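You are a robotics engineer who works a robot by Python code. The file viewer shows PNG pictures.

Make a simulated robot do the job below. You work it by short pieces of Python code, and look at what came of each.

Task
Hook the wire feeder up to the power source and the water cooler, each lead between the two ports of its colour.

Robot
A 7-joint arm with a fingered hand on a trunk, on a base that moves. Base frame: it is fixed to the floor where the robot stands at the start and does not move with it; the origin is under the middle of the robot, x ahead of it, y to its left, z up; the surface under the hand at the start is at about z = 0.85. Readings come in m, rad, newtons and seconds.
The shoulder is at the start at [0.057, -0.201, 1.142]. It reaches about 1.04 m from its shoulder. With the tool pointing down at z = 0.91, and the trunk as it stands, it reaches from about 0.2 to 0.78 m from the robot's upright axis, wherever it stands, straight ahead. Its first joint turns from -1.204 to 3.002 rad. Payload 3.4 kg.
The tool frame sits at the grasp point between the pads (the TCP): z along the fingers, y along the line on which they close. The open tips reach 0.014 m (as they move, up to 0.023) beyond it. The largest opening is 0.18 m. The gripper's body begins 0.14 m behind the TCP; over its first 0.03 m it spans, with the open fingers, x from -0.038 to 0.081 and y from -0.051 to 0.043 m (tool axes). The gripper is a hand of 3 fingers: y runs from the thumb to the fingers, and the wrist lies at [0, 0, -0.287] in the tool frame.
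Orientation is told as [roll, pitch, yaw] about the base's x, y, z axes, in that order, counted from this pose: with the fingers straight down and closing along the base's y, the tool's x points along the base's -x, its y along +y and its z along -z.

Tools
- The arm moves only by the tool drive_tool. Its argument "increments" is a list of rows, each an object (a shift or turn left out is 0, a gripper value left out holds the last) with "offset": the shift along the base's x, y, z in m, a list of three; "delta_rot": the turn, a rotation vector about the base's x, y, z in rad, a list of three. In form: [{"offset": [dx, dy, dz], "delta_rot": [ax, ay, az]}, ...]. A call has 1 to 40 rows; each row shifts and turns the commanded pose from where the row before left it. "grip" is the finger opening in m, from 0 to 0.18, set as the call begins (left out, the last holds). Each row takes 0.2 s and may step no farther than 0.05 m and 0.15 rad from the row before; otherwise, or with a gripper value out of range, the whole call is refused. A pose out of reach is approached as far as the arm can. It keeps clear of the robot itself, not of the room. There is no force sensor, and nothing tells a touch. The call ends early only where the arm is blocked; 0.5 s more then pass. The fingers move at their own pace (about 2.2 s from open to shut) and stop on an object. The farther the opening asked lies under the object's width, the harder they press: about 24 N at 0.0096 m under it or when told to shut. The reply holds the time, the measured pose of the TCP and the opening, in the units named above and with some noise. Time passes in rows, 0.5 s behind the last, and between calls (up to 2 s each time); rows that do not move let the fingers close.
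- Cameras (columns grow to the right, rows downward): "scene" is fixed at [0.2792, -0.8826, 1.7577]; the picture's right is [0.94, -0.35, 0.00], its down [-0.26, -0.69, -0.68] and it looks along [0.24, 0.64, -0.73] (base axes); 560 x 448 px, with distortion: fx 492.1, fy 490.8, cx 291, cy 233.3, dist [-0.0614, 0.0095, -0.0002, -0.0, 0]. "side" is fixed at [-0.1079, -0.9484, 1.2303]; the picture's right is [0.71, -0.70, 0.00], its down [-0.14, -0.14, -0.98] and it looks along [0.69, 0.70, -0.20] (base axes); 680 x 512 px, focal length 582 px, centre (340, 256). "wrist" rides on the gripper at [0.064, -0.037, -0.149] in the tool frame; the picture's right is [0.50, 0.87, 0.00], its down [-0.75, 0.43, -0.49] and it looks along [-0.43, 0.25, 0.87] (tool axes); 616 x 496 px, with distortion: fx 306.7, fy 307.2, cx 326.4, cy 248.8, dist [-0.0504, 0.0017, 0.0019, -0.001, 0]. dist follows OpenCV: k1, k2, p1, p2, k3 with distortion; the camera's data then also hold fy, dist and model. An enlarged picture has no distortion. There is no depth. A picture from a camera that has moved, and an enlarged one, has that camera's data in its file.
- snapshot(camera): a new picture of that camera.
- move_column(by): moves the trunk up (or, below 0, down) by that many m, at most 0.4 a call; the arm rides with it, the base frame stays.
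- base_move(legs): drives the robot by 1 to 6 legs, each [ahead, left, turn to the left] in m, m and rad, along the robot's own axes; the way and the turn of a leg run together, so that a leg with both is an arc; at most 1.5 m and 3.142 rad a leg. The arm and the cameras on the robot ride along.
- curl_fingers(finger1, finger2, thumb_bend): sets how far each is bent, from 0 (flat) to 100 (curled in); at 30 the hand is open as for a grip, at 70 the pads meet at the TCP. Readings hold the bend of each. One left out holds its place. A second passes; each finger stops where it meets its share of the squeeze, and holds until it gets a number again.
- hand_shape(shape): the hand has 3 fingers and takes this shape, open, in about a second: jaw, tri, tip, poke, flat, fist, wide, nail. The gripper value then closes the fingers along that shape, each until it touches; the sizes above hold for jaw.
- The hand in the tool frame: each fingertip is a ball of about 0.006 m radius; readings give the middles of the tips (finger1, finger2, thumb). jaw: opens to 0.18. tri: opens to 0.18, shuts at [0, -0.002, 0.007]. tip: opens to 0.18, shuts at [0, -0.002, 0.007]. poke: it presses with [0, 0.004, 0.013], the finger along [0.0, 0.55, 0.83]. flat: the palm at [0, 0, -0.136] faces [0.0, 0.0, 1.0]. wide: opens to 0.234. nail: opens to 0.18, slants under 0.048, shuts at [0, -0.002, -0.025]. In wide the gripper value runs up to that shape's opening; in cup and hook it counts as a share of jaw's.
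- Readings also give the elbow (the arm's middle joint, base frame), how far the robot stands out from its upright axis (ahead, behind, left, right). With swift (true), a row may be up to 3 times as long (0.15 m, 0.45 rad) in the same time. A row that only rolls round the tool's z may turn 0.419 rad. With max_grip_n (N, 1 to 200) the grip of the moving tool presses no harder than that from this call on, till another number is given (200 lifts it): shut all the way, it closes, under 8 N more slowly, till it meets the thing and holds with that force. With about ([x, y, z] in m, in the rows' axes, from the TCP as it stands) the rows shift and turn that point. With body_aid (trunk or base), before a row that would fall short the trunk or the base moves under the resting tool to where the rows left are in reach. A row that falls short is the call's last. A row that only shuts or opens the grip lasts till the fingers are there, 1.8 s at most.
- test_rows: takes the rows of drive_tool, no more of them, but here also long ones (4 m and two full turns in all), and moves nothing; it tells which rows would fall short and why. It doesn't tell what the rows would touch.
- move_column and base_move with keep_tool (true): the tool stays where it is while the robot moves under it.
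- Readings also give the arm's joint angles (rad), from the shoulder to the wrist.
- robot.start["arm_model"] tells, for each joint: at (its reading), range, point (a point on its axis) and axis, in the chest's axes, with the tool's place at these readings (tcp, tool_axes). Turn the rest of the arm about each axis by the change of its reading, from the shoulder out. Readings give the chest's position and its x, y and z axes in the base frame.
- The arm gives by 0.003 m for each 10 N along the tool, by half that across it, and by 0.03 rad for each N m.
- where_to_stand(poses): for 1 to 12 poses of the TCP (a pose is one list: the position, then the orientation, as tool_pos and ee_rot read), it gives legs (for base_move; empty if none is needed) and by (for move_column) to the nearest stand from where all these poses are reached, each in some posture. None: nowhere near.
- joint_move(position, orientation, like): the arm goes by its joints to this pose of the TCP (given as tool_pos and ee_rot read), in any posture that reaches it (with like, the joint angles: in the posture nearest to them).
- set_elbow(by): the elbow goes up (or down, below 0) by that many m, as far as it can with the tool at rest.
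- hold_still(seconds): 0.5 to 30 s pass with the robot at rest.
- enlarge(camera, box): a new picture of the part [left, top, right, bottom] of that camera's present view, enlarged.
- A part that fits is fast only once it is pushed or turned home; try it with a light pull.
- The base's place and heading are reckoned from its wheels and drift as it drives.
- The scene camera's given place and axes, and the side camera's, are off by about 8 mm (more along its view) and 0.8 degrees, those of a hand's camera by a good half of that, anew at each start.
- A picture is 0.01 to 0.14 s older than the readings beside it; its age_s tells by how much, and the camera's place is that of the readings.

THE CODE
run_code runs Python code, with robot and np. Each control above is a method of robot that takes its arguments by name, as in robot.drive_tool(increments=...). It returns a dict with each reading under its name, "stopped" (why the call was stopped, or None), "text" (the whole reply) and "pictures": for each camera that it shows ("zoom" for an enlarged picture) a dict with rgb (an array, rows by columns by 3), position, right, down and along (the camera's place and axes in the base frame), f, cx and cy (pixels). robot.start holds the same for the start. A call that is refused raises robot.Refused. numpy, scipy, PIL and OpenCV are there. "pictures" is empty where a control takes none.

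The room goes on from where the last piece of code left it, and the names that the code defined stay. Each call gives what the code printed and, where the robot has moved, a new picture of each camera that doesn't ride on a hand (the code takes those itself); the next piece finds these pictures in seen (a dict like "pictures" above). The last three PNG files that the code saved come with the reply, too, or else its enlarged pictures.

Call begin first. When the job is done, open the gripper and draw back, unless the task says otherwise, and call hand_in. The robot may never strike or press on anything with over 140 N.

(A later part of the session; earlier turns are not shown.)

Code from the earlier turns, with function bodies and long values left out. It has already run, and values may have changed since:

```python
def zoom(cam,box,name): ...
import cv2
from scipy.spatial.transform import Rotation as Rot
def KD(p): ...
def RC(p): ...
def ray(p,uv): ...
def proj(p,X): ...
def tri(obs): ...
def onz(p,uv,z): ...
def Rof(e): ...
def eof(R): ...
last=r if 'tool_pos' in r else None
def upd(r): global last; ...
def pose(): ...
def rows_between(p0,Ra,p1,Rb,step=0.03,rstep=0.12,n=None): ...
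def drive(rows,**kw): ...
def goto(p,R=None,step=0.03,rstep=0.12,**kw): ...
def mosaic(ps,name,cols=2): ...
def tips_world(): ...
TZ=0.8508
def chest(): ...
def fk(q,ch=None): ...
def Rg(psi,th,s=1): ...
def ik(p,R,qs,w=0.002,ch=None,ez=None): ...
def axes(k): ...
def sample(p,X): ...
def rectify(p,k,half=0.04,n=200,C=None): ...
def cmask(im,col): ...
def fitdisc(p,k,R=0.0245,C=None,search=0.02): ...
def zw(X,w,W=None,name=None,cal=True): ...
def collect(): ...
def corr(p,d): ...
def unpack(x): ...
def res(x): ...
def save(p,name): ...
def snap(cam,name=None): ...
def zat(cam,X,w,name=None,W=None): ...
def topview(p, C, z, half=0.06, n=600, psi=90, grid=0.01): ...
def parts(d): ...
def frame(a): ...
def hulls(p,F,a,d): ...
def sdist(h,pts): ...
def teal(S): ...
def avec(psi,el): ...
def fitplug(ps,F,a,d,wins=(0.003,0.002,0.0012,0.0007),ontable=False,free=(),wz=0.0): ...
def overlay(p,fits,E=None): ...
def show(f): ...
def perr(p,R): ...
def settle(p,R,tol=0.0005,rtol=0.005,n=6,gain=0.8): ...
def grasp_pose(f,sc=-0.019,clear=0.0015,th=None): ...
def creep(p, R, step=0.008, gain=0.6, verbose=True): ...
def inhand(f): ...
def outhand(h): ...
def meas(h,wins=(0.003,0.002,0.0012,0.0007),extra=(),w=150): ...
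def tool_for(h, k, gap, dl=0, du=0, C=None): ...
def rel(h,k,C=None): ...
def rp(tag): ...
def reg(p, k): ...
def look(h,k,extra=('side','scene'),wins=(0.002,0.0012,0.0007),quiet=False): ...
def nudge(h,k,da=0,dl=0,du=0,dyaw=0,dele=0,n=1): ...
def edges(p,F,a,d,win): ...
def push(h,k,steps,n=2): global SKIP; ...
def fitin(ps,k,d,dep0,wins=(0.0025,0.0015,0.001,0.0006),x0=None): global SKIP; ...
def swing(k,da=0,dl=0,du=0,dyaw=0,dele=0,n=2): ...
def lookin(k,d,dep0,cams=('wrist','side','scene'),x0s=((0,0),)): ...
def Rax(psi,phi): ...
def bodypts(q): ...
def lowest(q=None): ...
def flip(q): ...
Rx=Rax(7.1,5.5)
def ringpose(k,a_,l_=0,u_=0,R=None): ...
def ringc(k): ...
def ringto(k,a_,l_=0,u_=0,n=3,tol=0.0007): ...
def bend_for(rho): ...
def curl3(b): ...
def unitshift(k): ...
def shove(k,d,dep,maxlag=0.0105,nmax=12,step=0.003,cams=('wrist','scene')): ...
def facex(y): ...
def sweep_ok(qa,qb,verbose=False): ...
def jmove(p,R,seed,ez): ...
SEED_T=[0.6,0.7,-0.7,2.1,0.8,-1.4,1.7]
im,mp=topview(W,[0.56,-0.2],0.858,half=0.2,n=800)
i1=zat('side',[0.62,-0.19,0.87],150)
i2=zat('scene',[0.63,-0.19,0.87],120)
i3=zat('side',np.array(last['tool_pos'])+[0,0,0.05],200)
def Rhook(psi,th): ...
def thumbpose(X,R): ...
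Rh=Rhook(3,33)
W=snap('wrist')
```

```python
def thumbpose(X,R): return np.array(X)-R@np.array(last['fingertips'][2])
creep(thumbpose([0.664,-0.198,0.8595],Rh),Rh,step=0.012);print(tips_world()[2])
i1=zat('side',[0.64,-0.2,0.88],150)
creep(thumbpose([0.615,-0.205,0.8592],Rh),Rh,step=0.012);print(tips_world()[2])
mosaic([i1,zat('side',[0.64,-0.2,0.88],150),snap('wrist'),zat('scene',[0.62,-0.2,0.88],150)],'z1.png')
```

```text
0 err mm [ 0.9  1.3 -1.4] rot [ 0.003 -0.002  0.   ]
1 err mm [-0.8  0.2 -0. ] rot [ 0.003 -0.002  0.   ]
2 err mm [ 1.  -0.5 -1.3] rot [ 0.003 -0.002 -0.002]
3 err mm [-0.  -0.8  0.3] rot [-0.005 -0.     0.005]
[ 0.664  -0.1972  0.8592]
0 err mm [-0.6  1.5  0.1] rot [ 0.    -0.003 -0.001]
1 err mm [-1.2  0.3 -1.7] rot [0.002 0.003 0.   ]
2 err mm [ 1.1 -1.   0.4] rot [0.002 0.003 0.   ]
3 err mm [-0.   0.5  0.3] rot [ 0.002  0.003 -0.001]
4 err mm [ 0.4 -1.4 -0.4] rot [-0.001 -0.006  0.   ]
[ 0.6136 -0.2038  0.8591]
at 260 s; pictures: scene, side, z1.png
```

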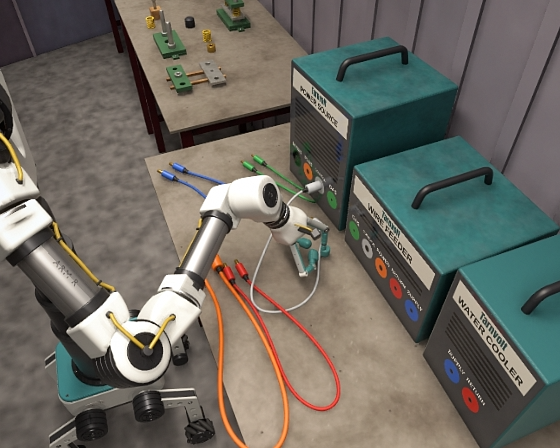

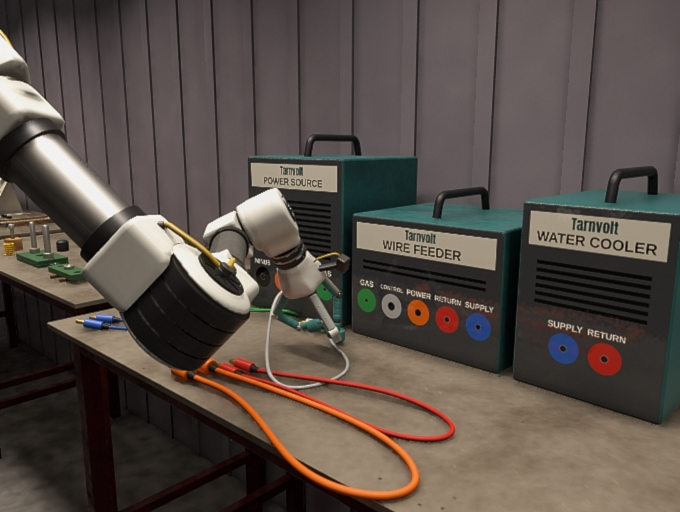

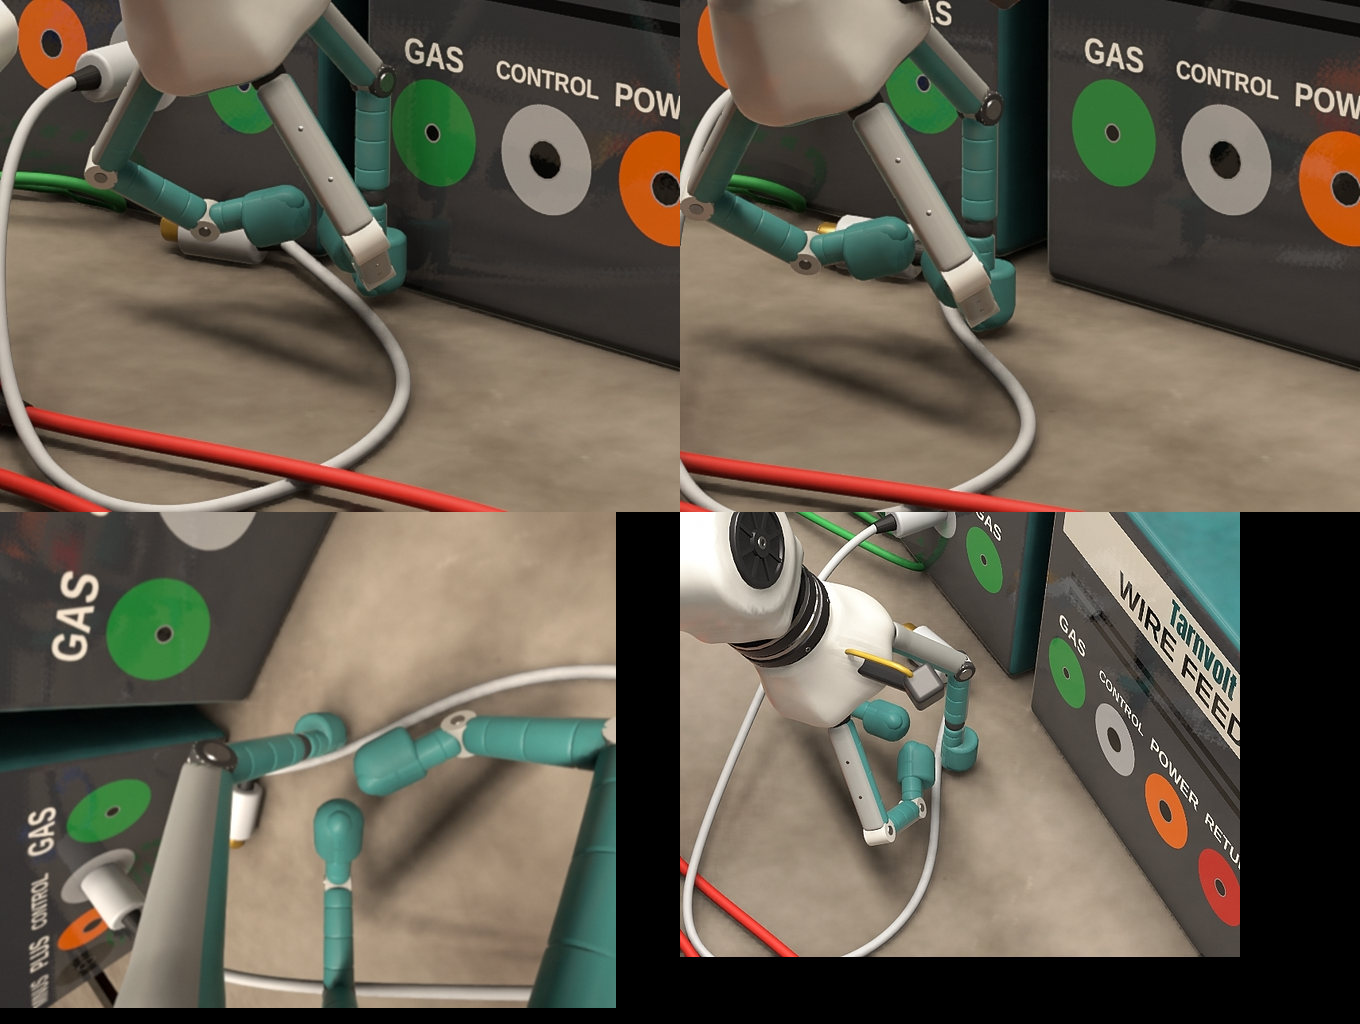

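```python
creep(thumbpose([0.590,-0.205,0.8592],Rh),Rh,step=0.012,verbose=False)
creep(thumbpose([0.597,-0.205,0.862],Rh),Rh,step=0.012,verbose=False)
goto(thumbpose([0.59,-0.21,0.90],Rh),Rh,step=0.015)
goto([0.55,-0.22,1.0],Rh)
jmove([0.54,-0.2,1.02],Rg(80,25),SEED_T,1.13)
upd(robot.hand_shape(shape='jaw'))
W=snap('wrist','w.png')
im,mp=topview(W,[0.5,-0.2],0.86,half=0.2,n=800);save(im,'z1.png')
```

```text
at [ 0.5878 -0.211   0.9051] err [ 0.0012 -0.0007 -0.0013] rot err 0.003 open 0.0
at [ 0.5515 -0.2203  1.0007] err [ 0.0015 -0.0003  0.0007] rot err 0.003 open 0.0
jmove to [ 0.68  0.79 -0.48  1.99  1.38 -1.73  1.01] ik 0.0000 clear table 0.089 faces 0.134
[0.5406, -0.2003, 1.0209] [0.677, 0.798, -0.471, 2.011, 1.388, -1.738, 1.018] [0.2186, -0.4662, 1.1281]
at 270 s; pictures: scene, side, w.png, z1.png
```

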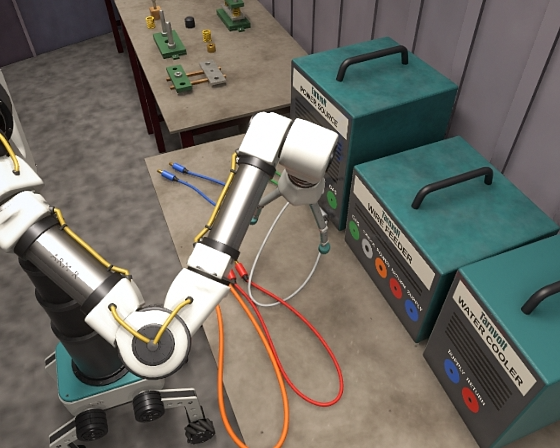

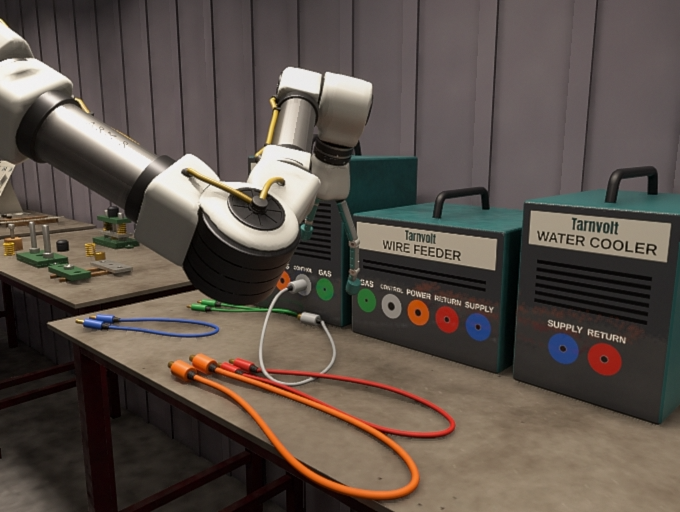

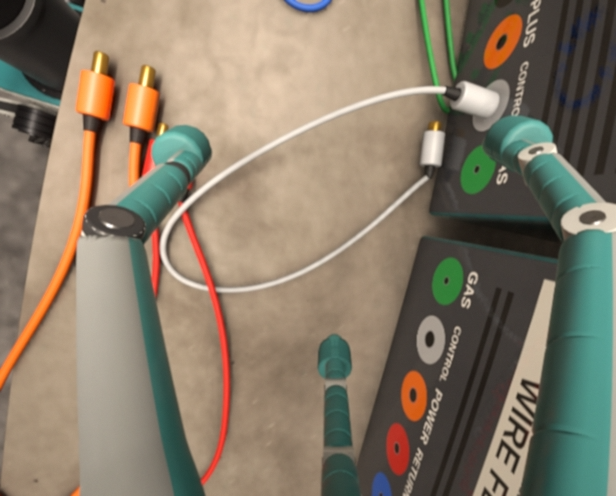

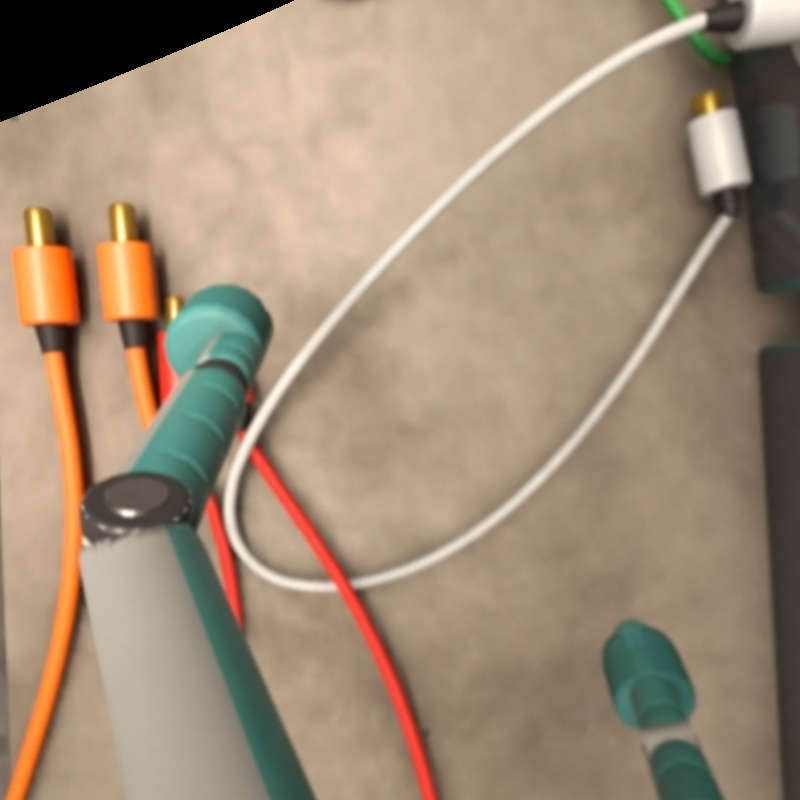

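```python
def gridmap(p,C,half,n=900,z=0.856,step=0.05):
    im,mp=topview(p,C,z,half=half,n=n,psi=90)
    for v in np.arange(np.ceil((C[0]-half)/step)*step,C[0]+half,step):
        u_=int((v-C[0]+half)/(2*half)*n);im[:,max(u_,0):u_+1]=im[:,max(u_,0):u_+1]*0.6;cv2.putText(im,'%.2f'%v,(u_+2,12),0,0.4,(255,255,0),1)
    for v in np.arange(np.ceil((C[1]-half)/step)*step,C[1]+half,step):
        u_=int((C[1]+half-v)/(2*half)*n);im[max(u_,0):u_+1]=im[max(u_,0):u_+1]*0.6;cv2.putText(im,'%.2f'%v,(2,u_+12),0,0.4,(255,255,0),1)
    return im
goto([0.50,-0.56,1.10],Rg(40,30));print(last['joint angles'],lowest())
W=snap('wrist','w.png');save(gridmap(W,[0.5,-0.55],0.35),'z1.png');save(gridmap(snap('scene'),[0.5,-0.2],0.45),'z2.png')
```

```text
at [ 0.5031 -0.5601  1.1014] err [ 0.0031 -0.0001  0.0014] rot err 0.002 open 0.1791
[0.042, 1.243, 0.394, 1.758, 1.592, -1.6, 1.004] {'elbow': 0.272, 'wrist': 0.432, 'fore': 0.464}
at 274 s; pictures: scene, side, w.png, z1.png, z2.png
```

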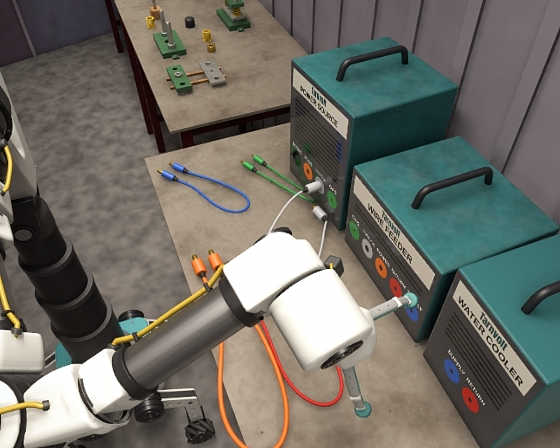

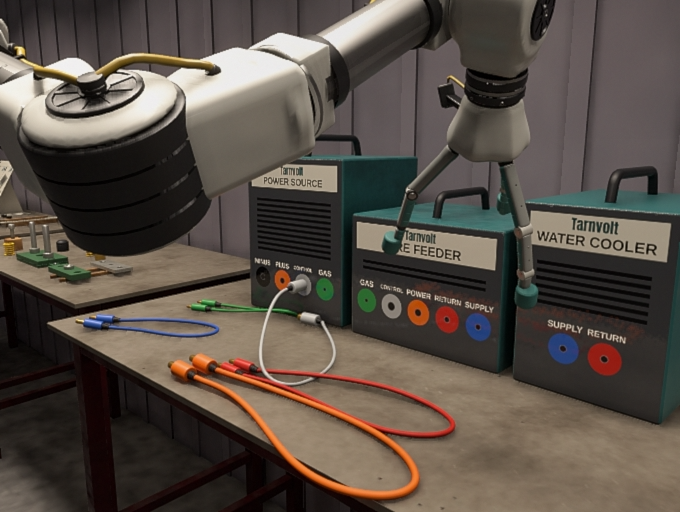

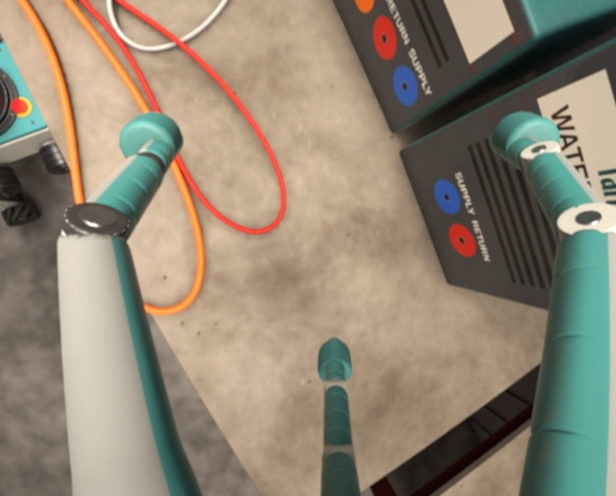

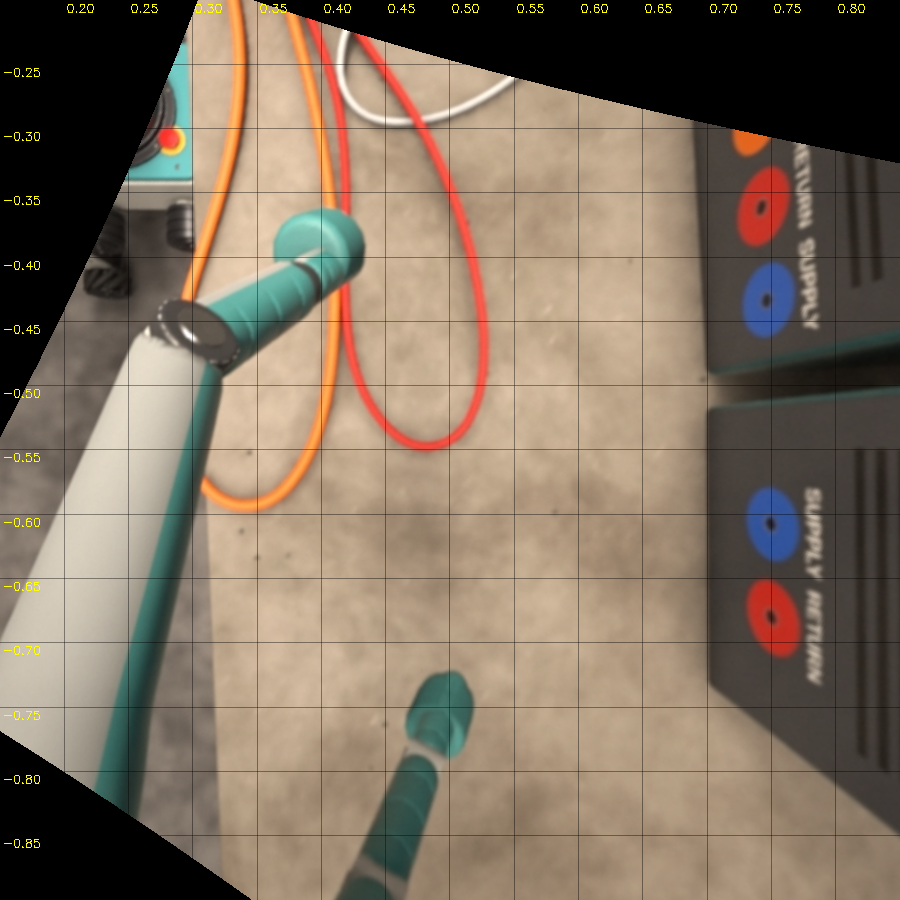

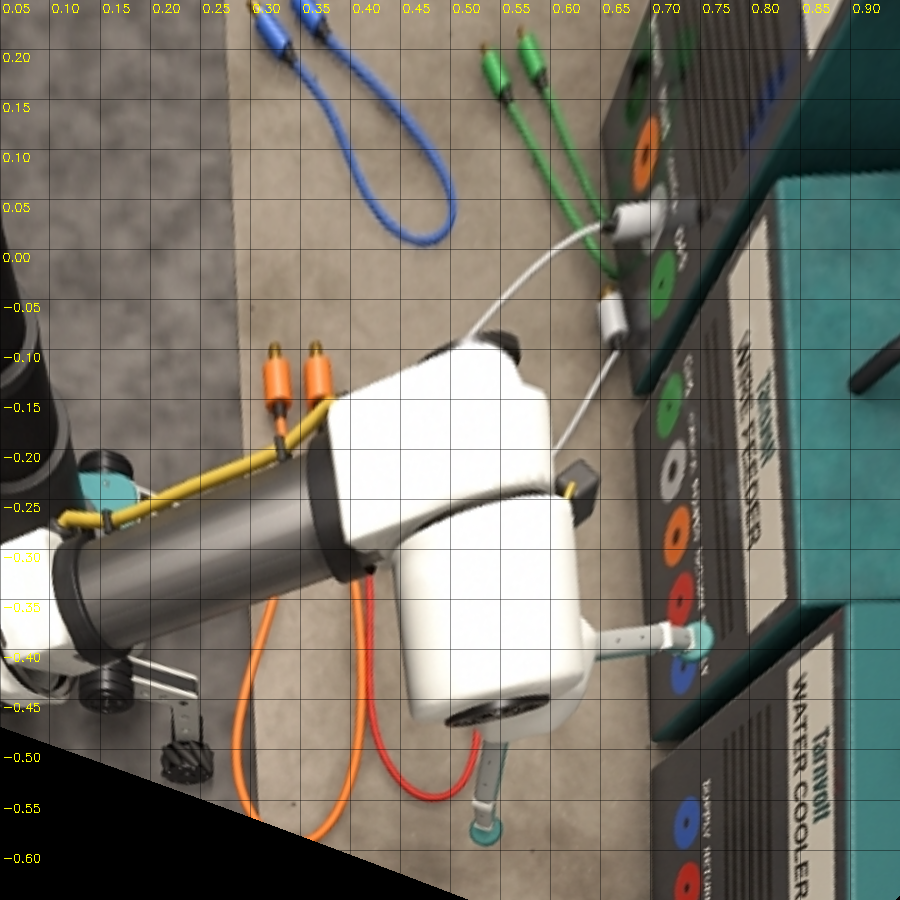

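```python
upd(robot.hand_shape(shape='poke'))
Rh=Rg(0,27)
goto([0.49,-0.51,0.97],Rh);print(last['fingertips'],last['joint angles'],lowest())
goto(thumbpose([0.487,-0.515,0.88],Rh),Rh,step=0.015)
creep(thumbpose([0.487,-0.515,0.8595],Rh),Rh,step=0.011,verbose=False)
creep(thumbpose([0.50,-0.62,0.8595],Rh),Rh,step=0.018,verbose=False);print(tips_world()[2],lowest())
mosaic([zat('side',[0.48,-0.33,0.87],330),snap('wrist')],'z1.png')
```

```text
at [ 0.4884 -0.5083  0.9704] err [-0.0016  0.0017  0.0004] rot err 0.005 open 0.0
[[0.0138, 0.0085, -0.0461], [-0.014, 0.0083, -0.0459], [0.0, 0.0, 0.0073]] [-0.194, 0.951, 0.293, 2.143, 0.915, -1.473, 1.878] {'elbow': 0.165, 'wrist': 0.307, 'fore': 0.313}
at [ 0.4818 -0.5171  0.886 ] err [-0.0019 -0.0021 -0.0005] rot err 0.005 open 0.0
[ 0.4989 -0.6207  0.8579] {'elbow': 0.16, 'wrist': 0.203, 'fore': 0.219}
at 286 s; pictures: scene, side, z1.png
```

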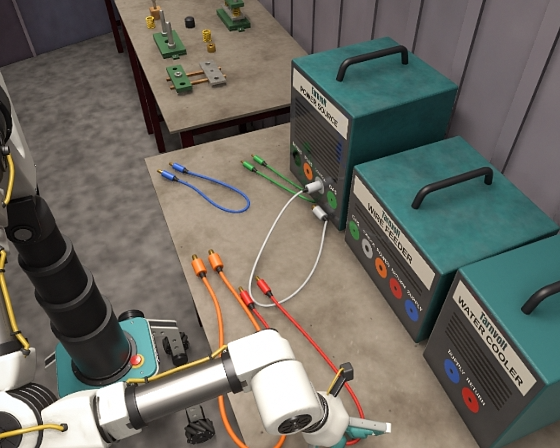

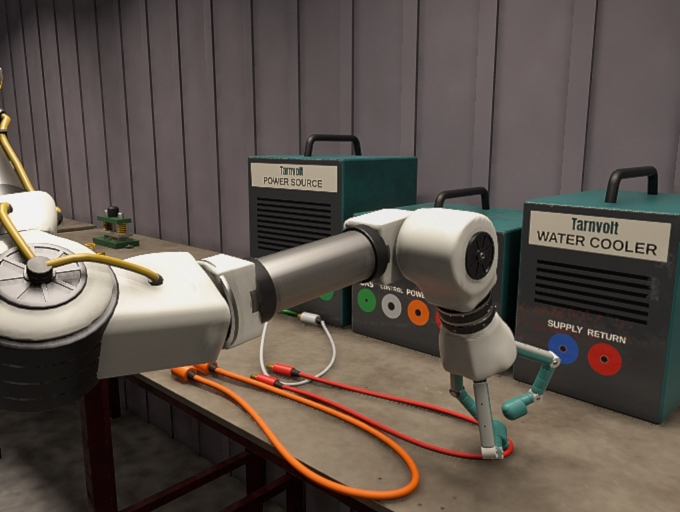

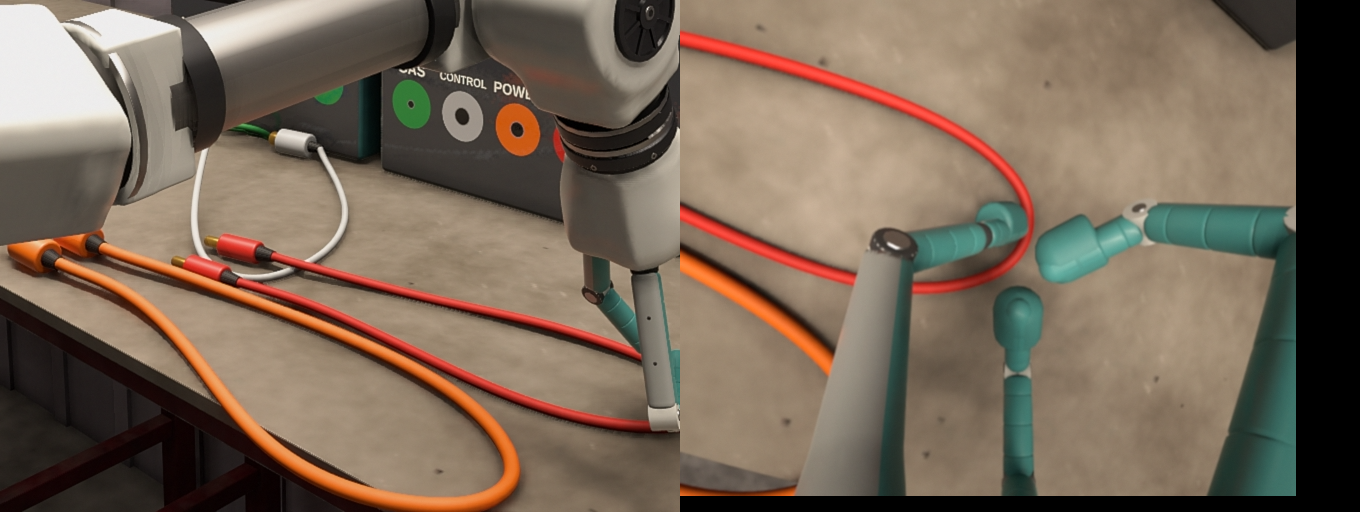

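```python
creep(thumbpose([0.52,-0.70,0.8598],Rh),Rh,step=0.018,verbose=False)
i1=zat('side',[0.48,-0.33,0.87],330)
creep(thumbpose([0.535,-0.775,0.8598],Rh),Rh,step=0.018,verbose=False);print(tips_world()[2],lowest(),last['joint angles'])
mosaic([i1,zat('scene',[0.48,-0.33,0.87],250)],'z1.png')
```

```text
[ 0.5355 -0.7713  0.8583] {'elbow': 0.203, 'wrist': 0.203, 'fore': 0.233} [0.353, 1.011, -0.002, 1.019, 1.14, -1.175, 1.073]
at 295 s; pictures: scene, side, z1.png
```

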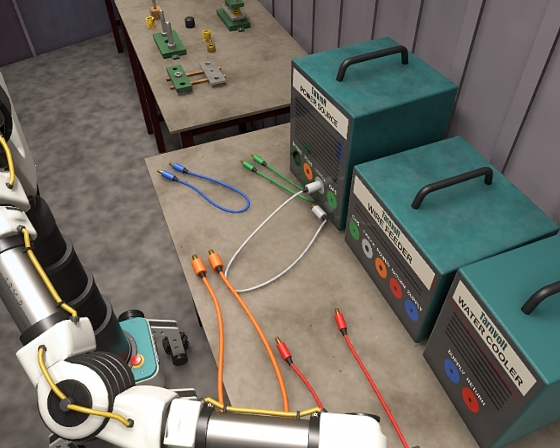

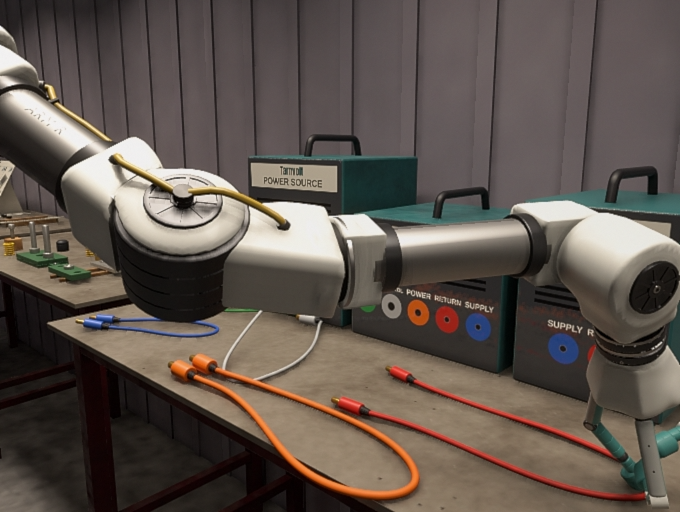

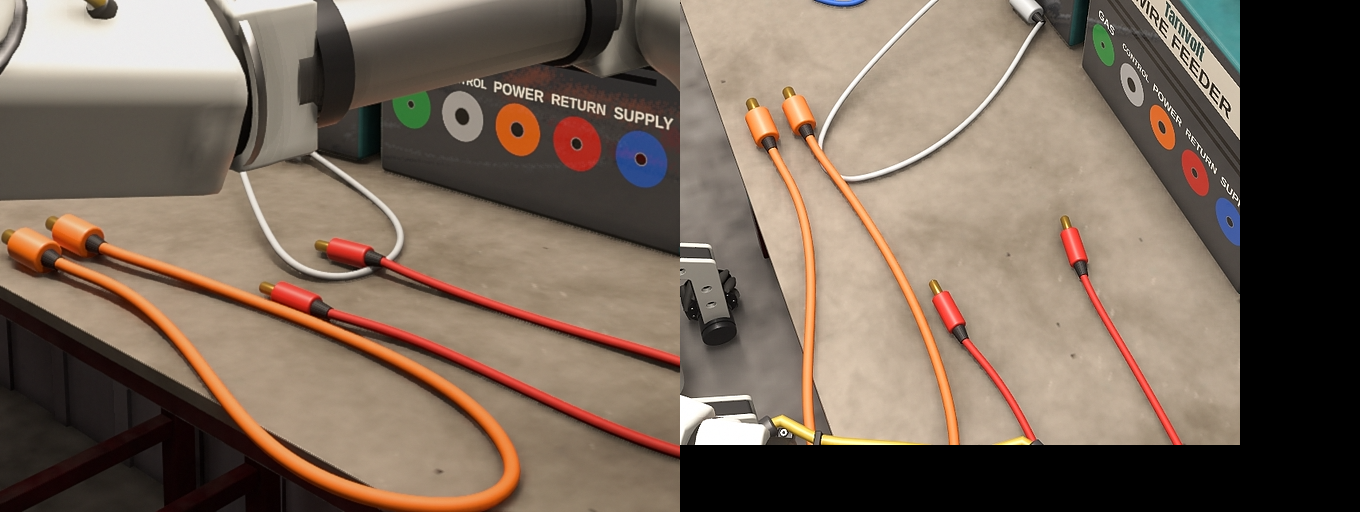

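```python
goto(thumbpose([0.535,-0.76,0.875],Rh),Rh,step=0.015)
goto(thumbpose([0.53,-0.72,0.97],Rh),Rh)
goto(thumbpose([0.50,-0.22,0.97],Rh),Rh);print(last['joint angles'],lowest())
W=snap('wrist');save(gridmap(W,[0.52,-0.25],0.22,n=700),'z1.png')
```

```text
at [ 0.5326 -0.7613  0.8811] err [ 0.0004 -0.0004 -0.    ] rot err 0.007 open 0.0
at [ 0.5273 -0.7239  0.9783] err [ 0.0009 -0.0047  0.0014] rot err 0.006 open 0.0
at [ 0.4958 -0.2154  0.9752] err [-0.0006  0.0038 -0.0017] rot err 0.006 open 0.0
[0.304, 0.672, -0.56, 2.417, 0.452, -1.843, 2.447] {'elbow': 0.096, 'wrist': 0.311, 'fore': 0.303}
at 303 s; pictures: scene, side, z1.png
```

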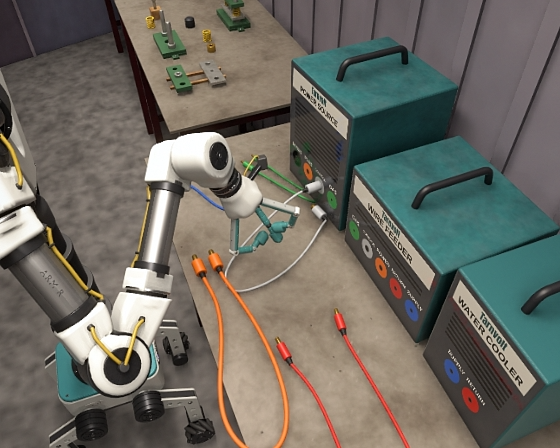

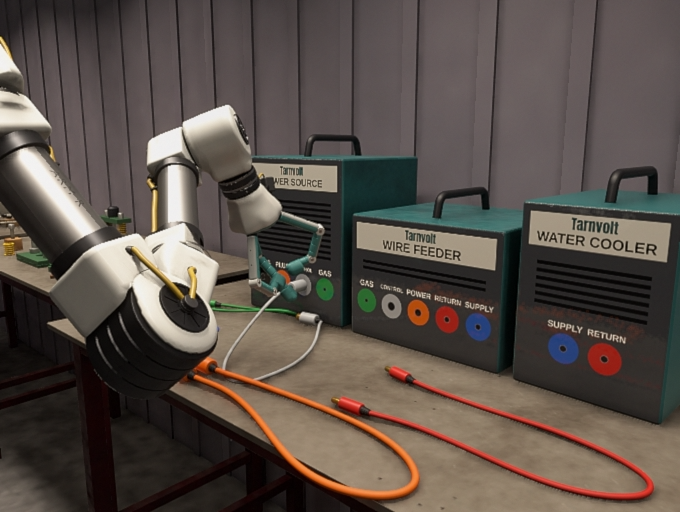

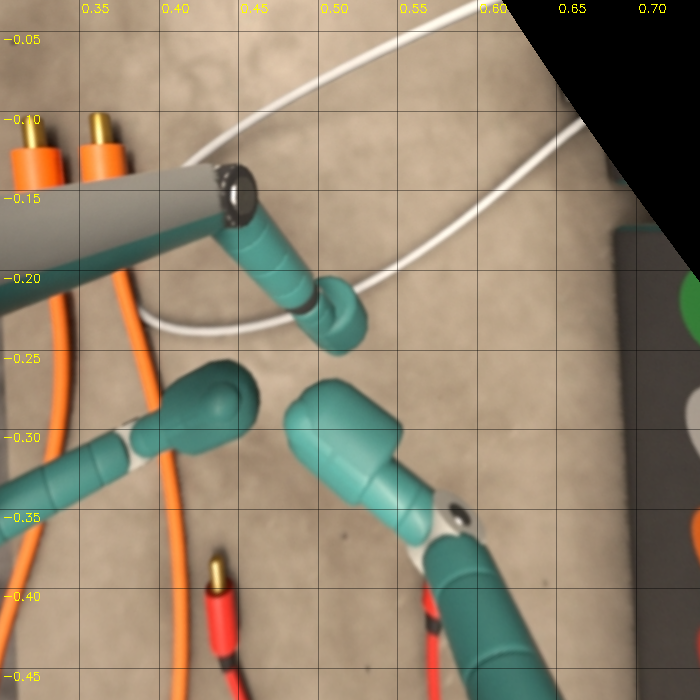

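```python
Rh=Rg(10,15)
goto(thumbpose([0.49,-0.19,0.93],Rh),Rh)
upd(robot.set_elbow(by=1.12-last['elbow'][2]));print(last['joint angles'],lowest())
goto(thumbpose([0.49,-0.19,0.88],Rh),Rh,step=0.015)
creep(thumbpose([0.49,-0.19,0.8598],Rh),Rh,step=0.011,verbose=False)
creep(thumbpose([0.492,-0.36,0.8598],Rh),Rh,step=0.02,verbose=False);print(tips_world()[2],lowest())
mosaic([zat('side',[0.55,-0.25,0.87],330),snap('wrist')],'z1.png')
```

```text
at [ 0.4895 -0.1873  0.9375] err [ 0.0017  0.0023 -0.    ] rot err 0.005 open 0.0
[0.621, 0.855, -0.899, 2.307, 0.826, -1.7, 2.519] {'elbow': 0.175, 'wrist': 0.295, 'fore': 0.296}
at [ 0.4862 -0.1917  0.8889] err [-0.0016 -0.0021  0.0014] rot err 0.004 open 0.0
[ 0.4915 -0.3587  0.8614] {'elbow': 0.247, 'wrist': 0.226, 'fore': 0.23}
at 317 s; pictures: scene, side, z1.png
```

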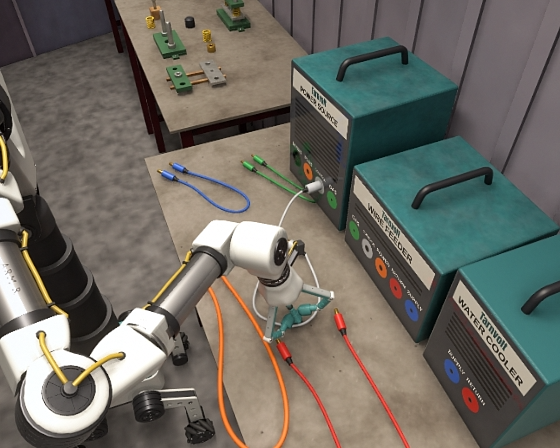

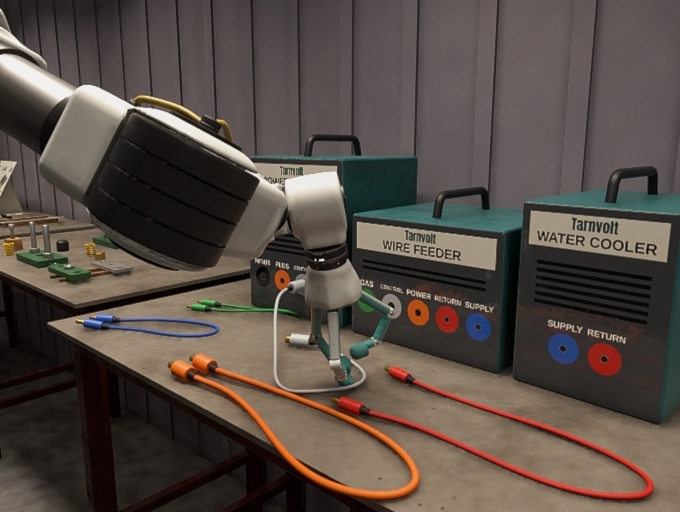

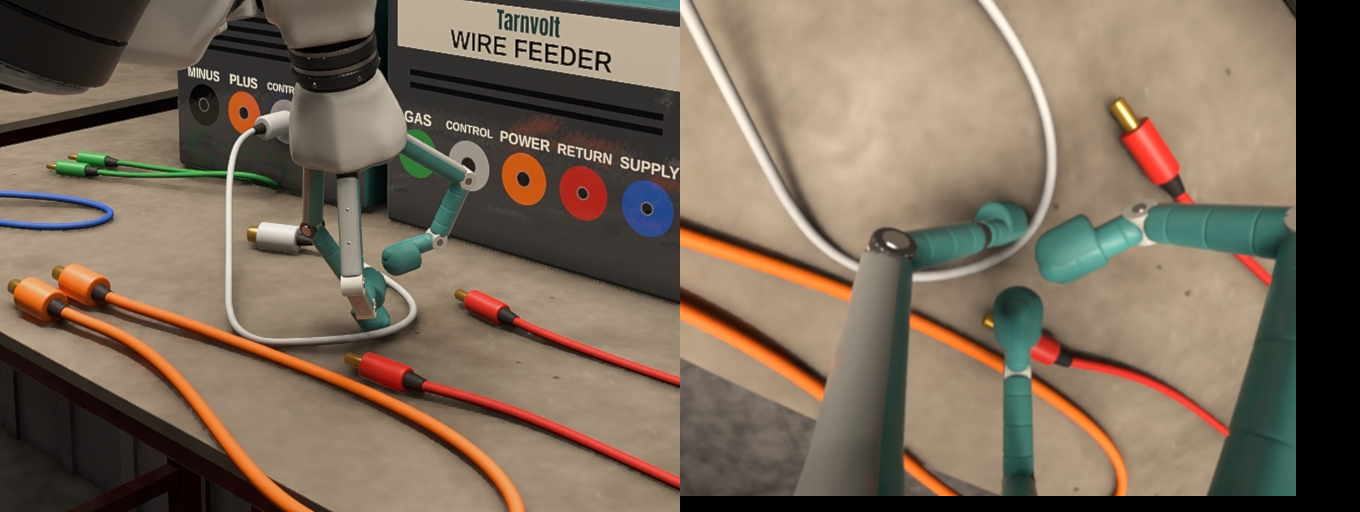

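```python
goto(thumbpose([0.49,-0.33,0.862],Rh),Rh,step=0.008)
goto(thumbpose([0.49,-0.30,0.91],Rh),Rh,step=0.012)
goto([0.53,-0.22,1.0],Rg(90,25))
upd(robot.hand_shape(shape='jaw'))
W=snap('wrist','w.png');save(gridmap(W,[0.55,-0.2],0.2,n=800,z=0.862),'z1.png')
```

```text
at [ 0.4866 -0.3296  0.8677] err [-0.0019  0.0008 -0.0001] rot err 0.005 open 0.0
at [ 0.4881 -0.299   0.916 ] err [-0.0004  0.0014  0.0002] rot err 0.003 open 0.0
at [ 0.5328 -0.2205  1.0008] err [ 0.0028 -0.0005  0.0008] rot err 0.006 open 0.0
at 324 s; pictures: scene, side, w.png, z1.png
```

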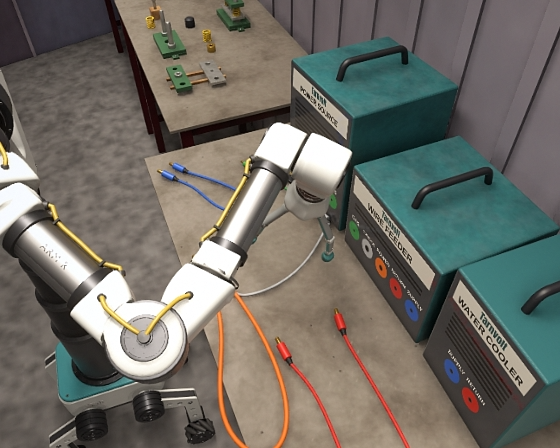

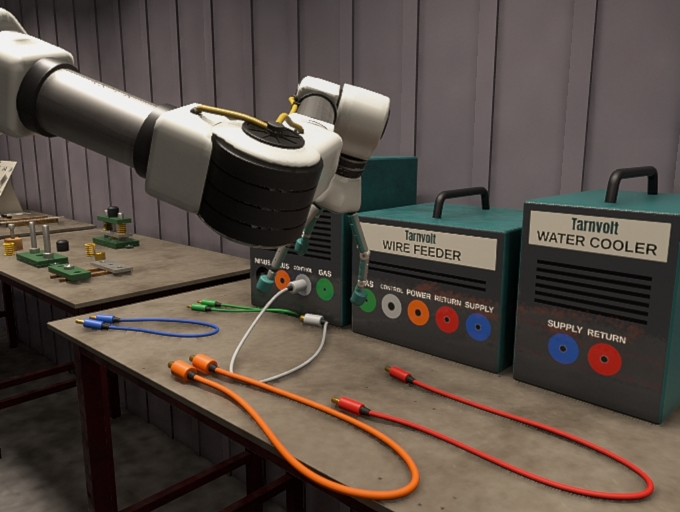

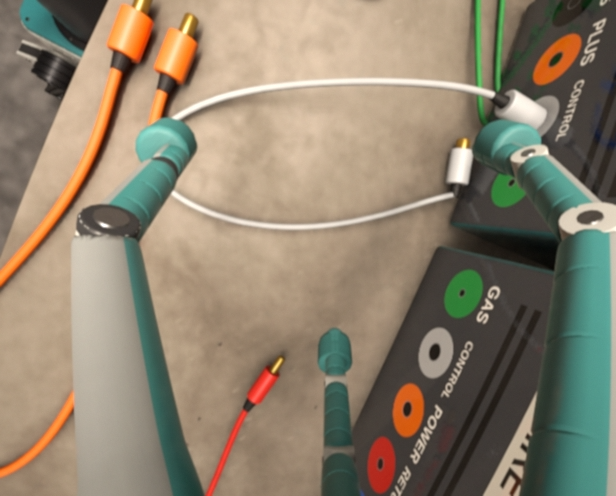

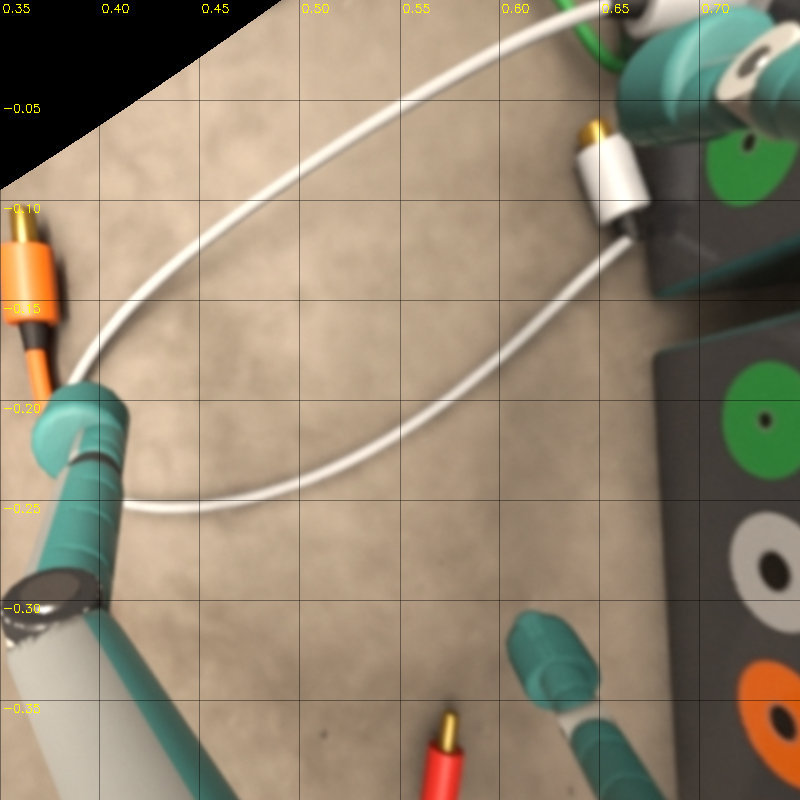

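```python
upd(robot.curl_fingers(finger1=69.5,finger2=69.5,thumb_bend=58))
goto([0.605,-0.16,0.92],Rg(47,30));print(last['joint angles'],lowest())
W=snap('wrist');pz=zat('wrist',[0.645,-0.125,0.86],240,W=W)
sz=zat('side',[0.645,-0.13,0.86],114);cz=zat('scene',[0.645,-0.13,0.86],94)
save(gridmap(pz,[0.64,-0.125],0.07,n=700,z=0.861,step=0.02),'z2.png')
mosaic([W,pz,sz,cz],'z1.png')
```

```text
at [ 0.6031 -0.1593  0.9211] err [-0.0019  0.0007  0.0011] rot err 0.004 open 0.0257
[0.648, 0.838, -0.84, 1.983, 1.0, -1.225, 1.627] {'elbow': 0.178, 'wrist': 0.251, 'fore': 0.264}
at 328 s; pictures: scene, side, z2.png, z1.png
```

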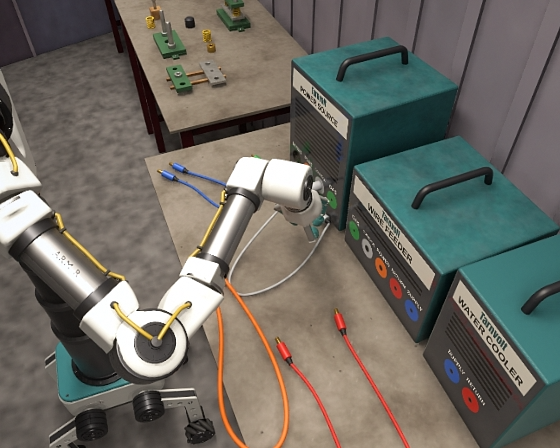

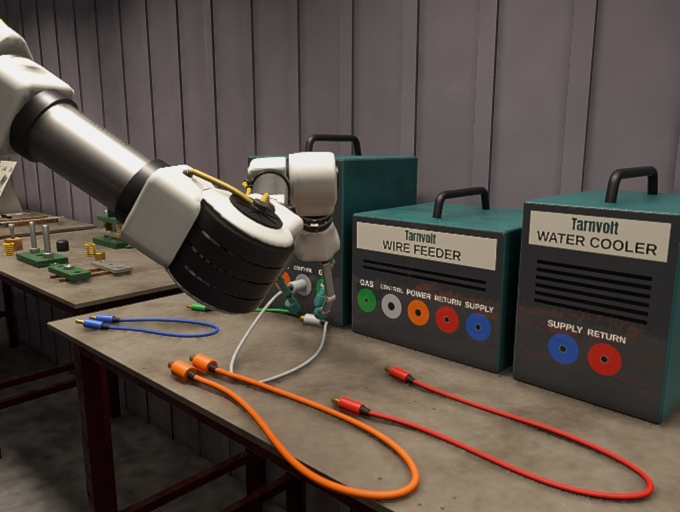

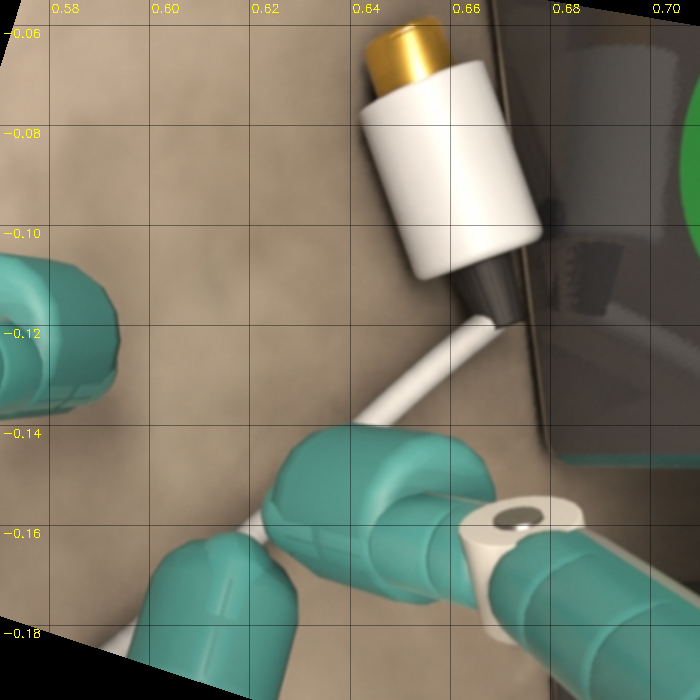

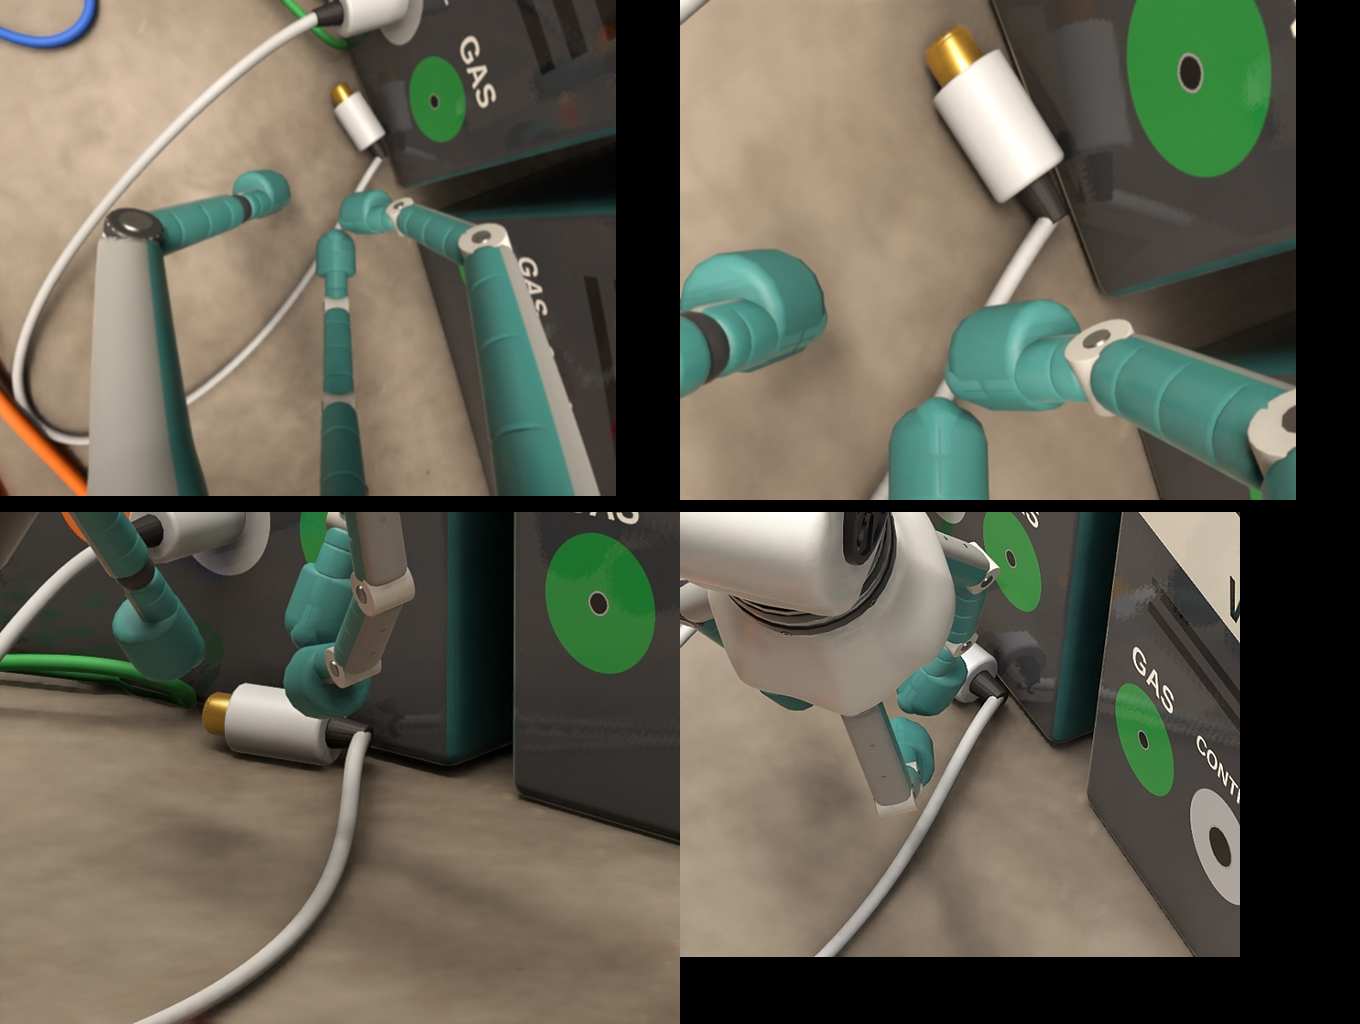

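```python
upd(robot.curl_fingers(thumb_bend=62))
Rp=Rg(40,27);Cc=np.array([0.642,-0.141,0.8615])
pp=Cc-Rp@np.array([0,-0.009,0.007])
goto(pp+[0,0,0.022],Rp,step=0.015)
creep(pp,Rp,step=0.008);print(tips_world())
i0=zat('wrist',Cc,200)
upd(robot.curl_fingers(thumb_bend=70));print(last['fingertips'],last['bend'],tips_world())
upd(robot.hold_still(seconds=0.5));print(last['fingertips'],last['bend'])
mosaic([i0,zat('wrist',Cc,200),zat('side',Cc,114)],'z1.png')
```

```text
at [ 0.6445 -0.1511  0.8877] err [-0.0009 -0.0012 -0.002 ] rot err 0.005 open 0.0148
0 err mm [-0.6  2.  -1.4] rot [ 0.005 -0.003  0.001]
1 err mm [ 1.  -1.   1.3] rot [-0.002  0.009  0.003]
2 err mm [-2.4  0.1  0.7] rot [ 0.    -0.003 -0.009]
[[ 0.6575 -0.147   0.8627]
 [ 0.6479 -0.1554  0.8575]
 [ 0.6337 -0.1289  0.8604]]
[[0.0069, 0.0053, 0.0081], [-0.007, 0.0057, 0.0077], [-0.0004, -0.0108, 0.0084]] [69.0, 69.0, 69.0] [[ 0.6583 -0.1478  0.8625]
 [ 0.649  -0.1562  0.8566]
 [ 0.643  -0.1396  0.8589]]
[[0.0069, 0.0053, 0.0081], [-0.007, 0.0057, 0.0077], [-0.0004, -0.0108, 0.0084]] [69.0, 69.0, 69.0]
at 334 s; pictures: scene, side, z1.png
```

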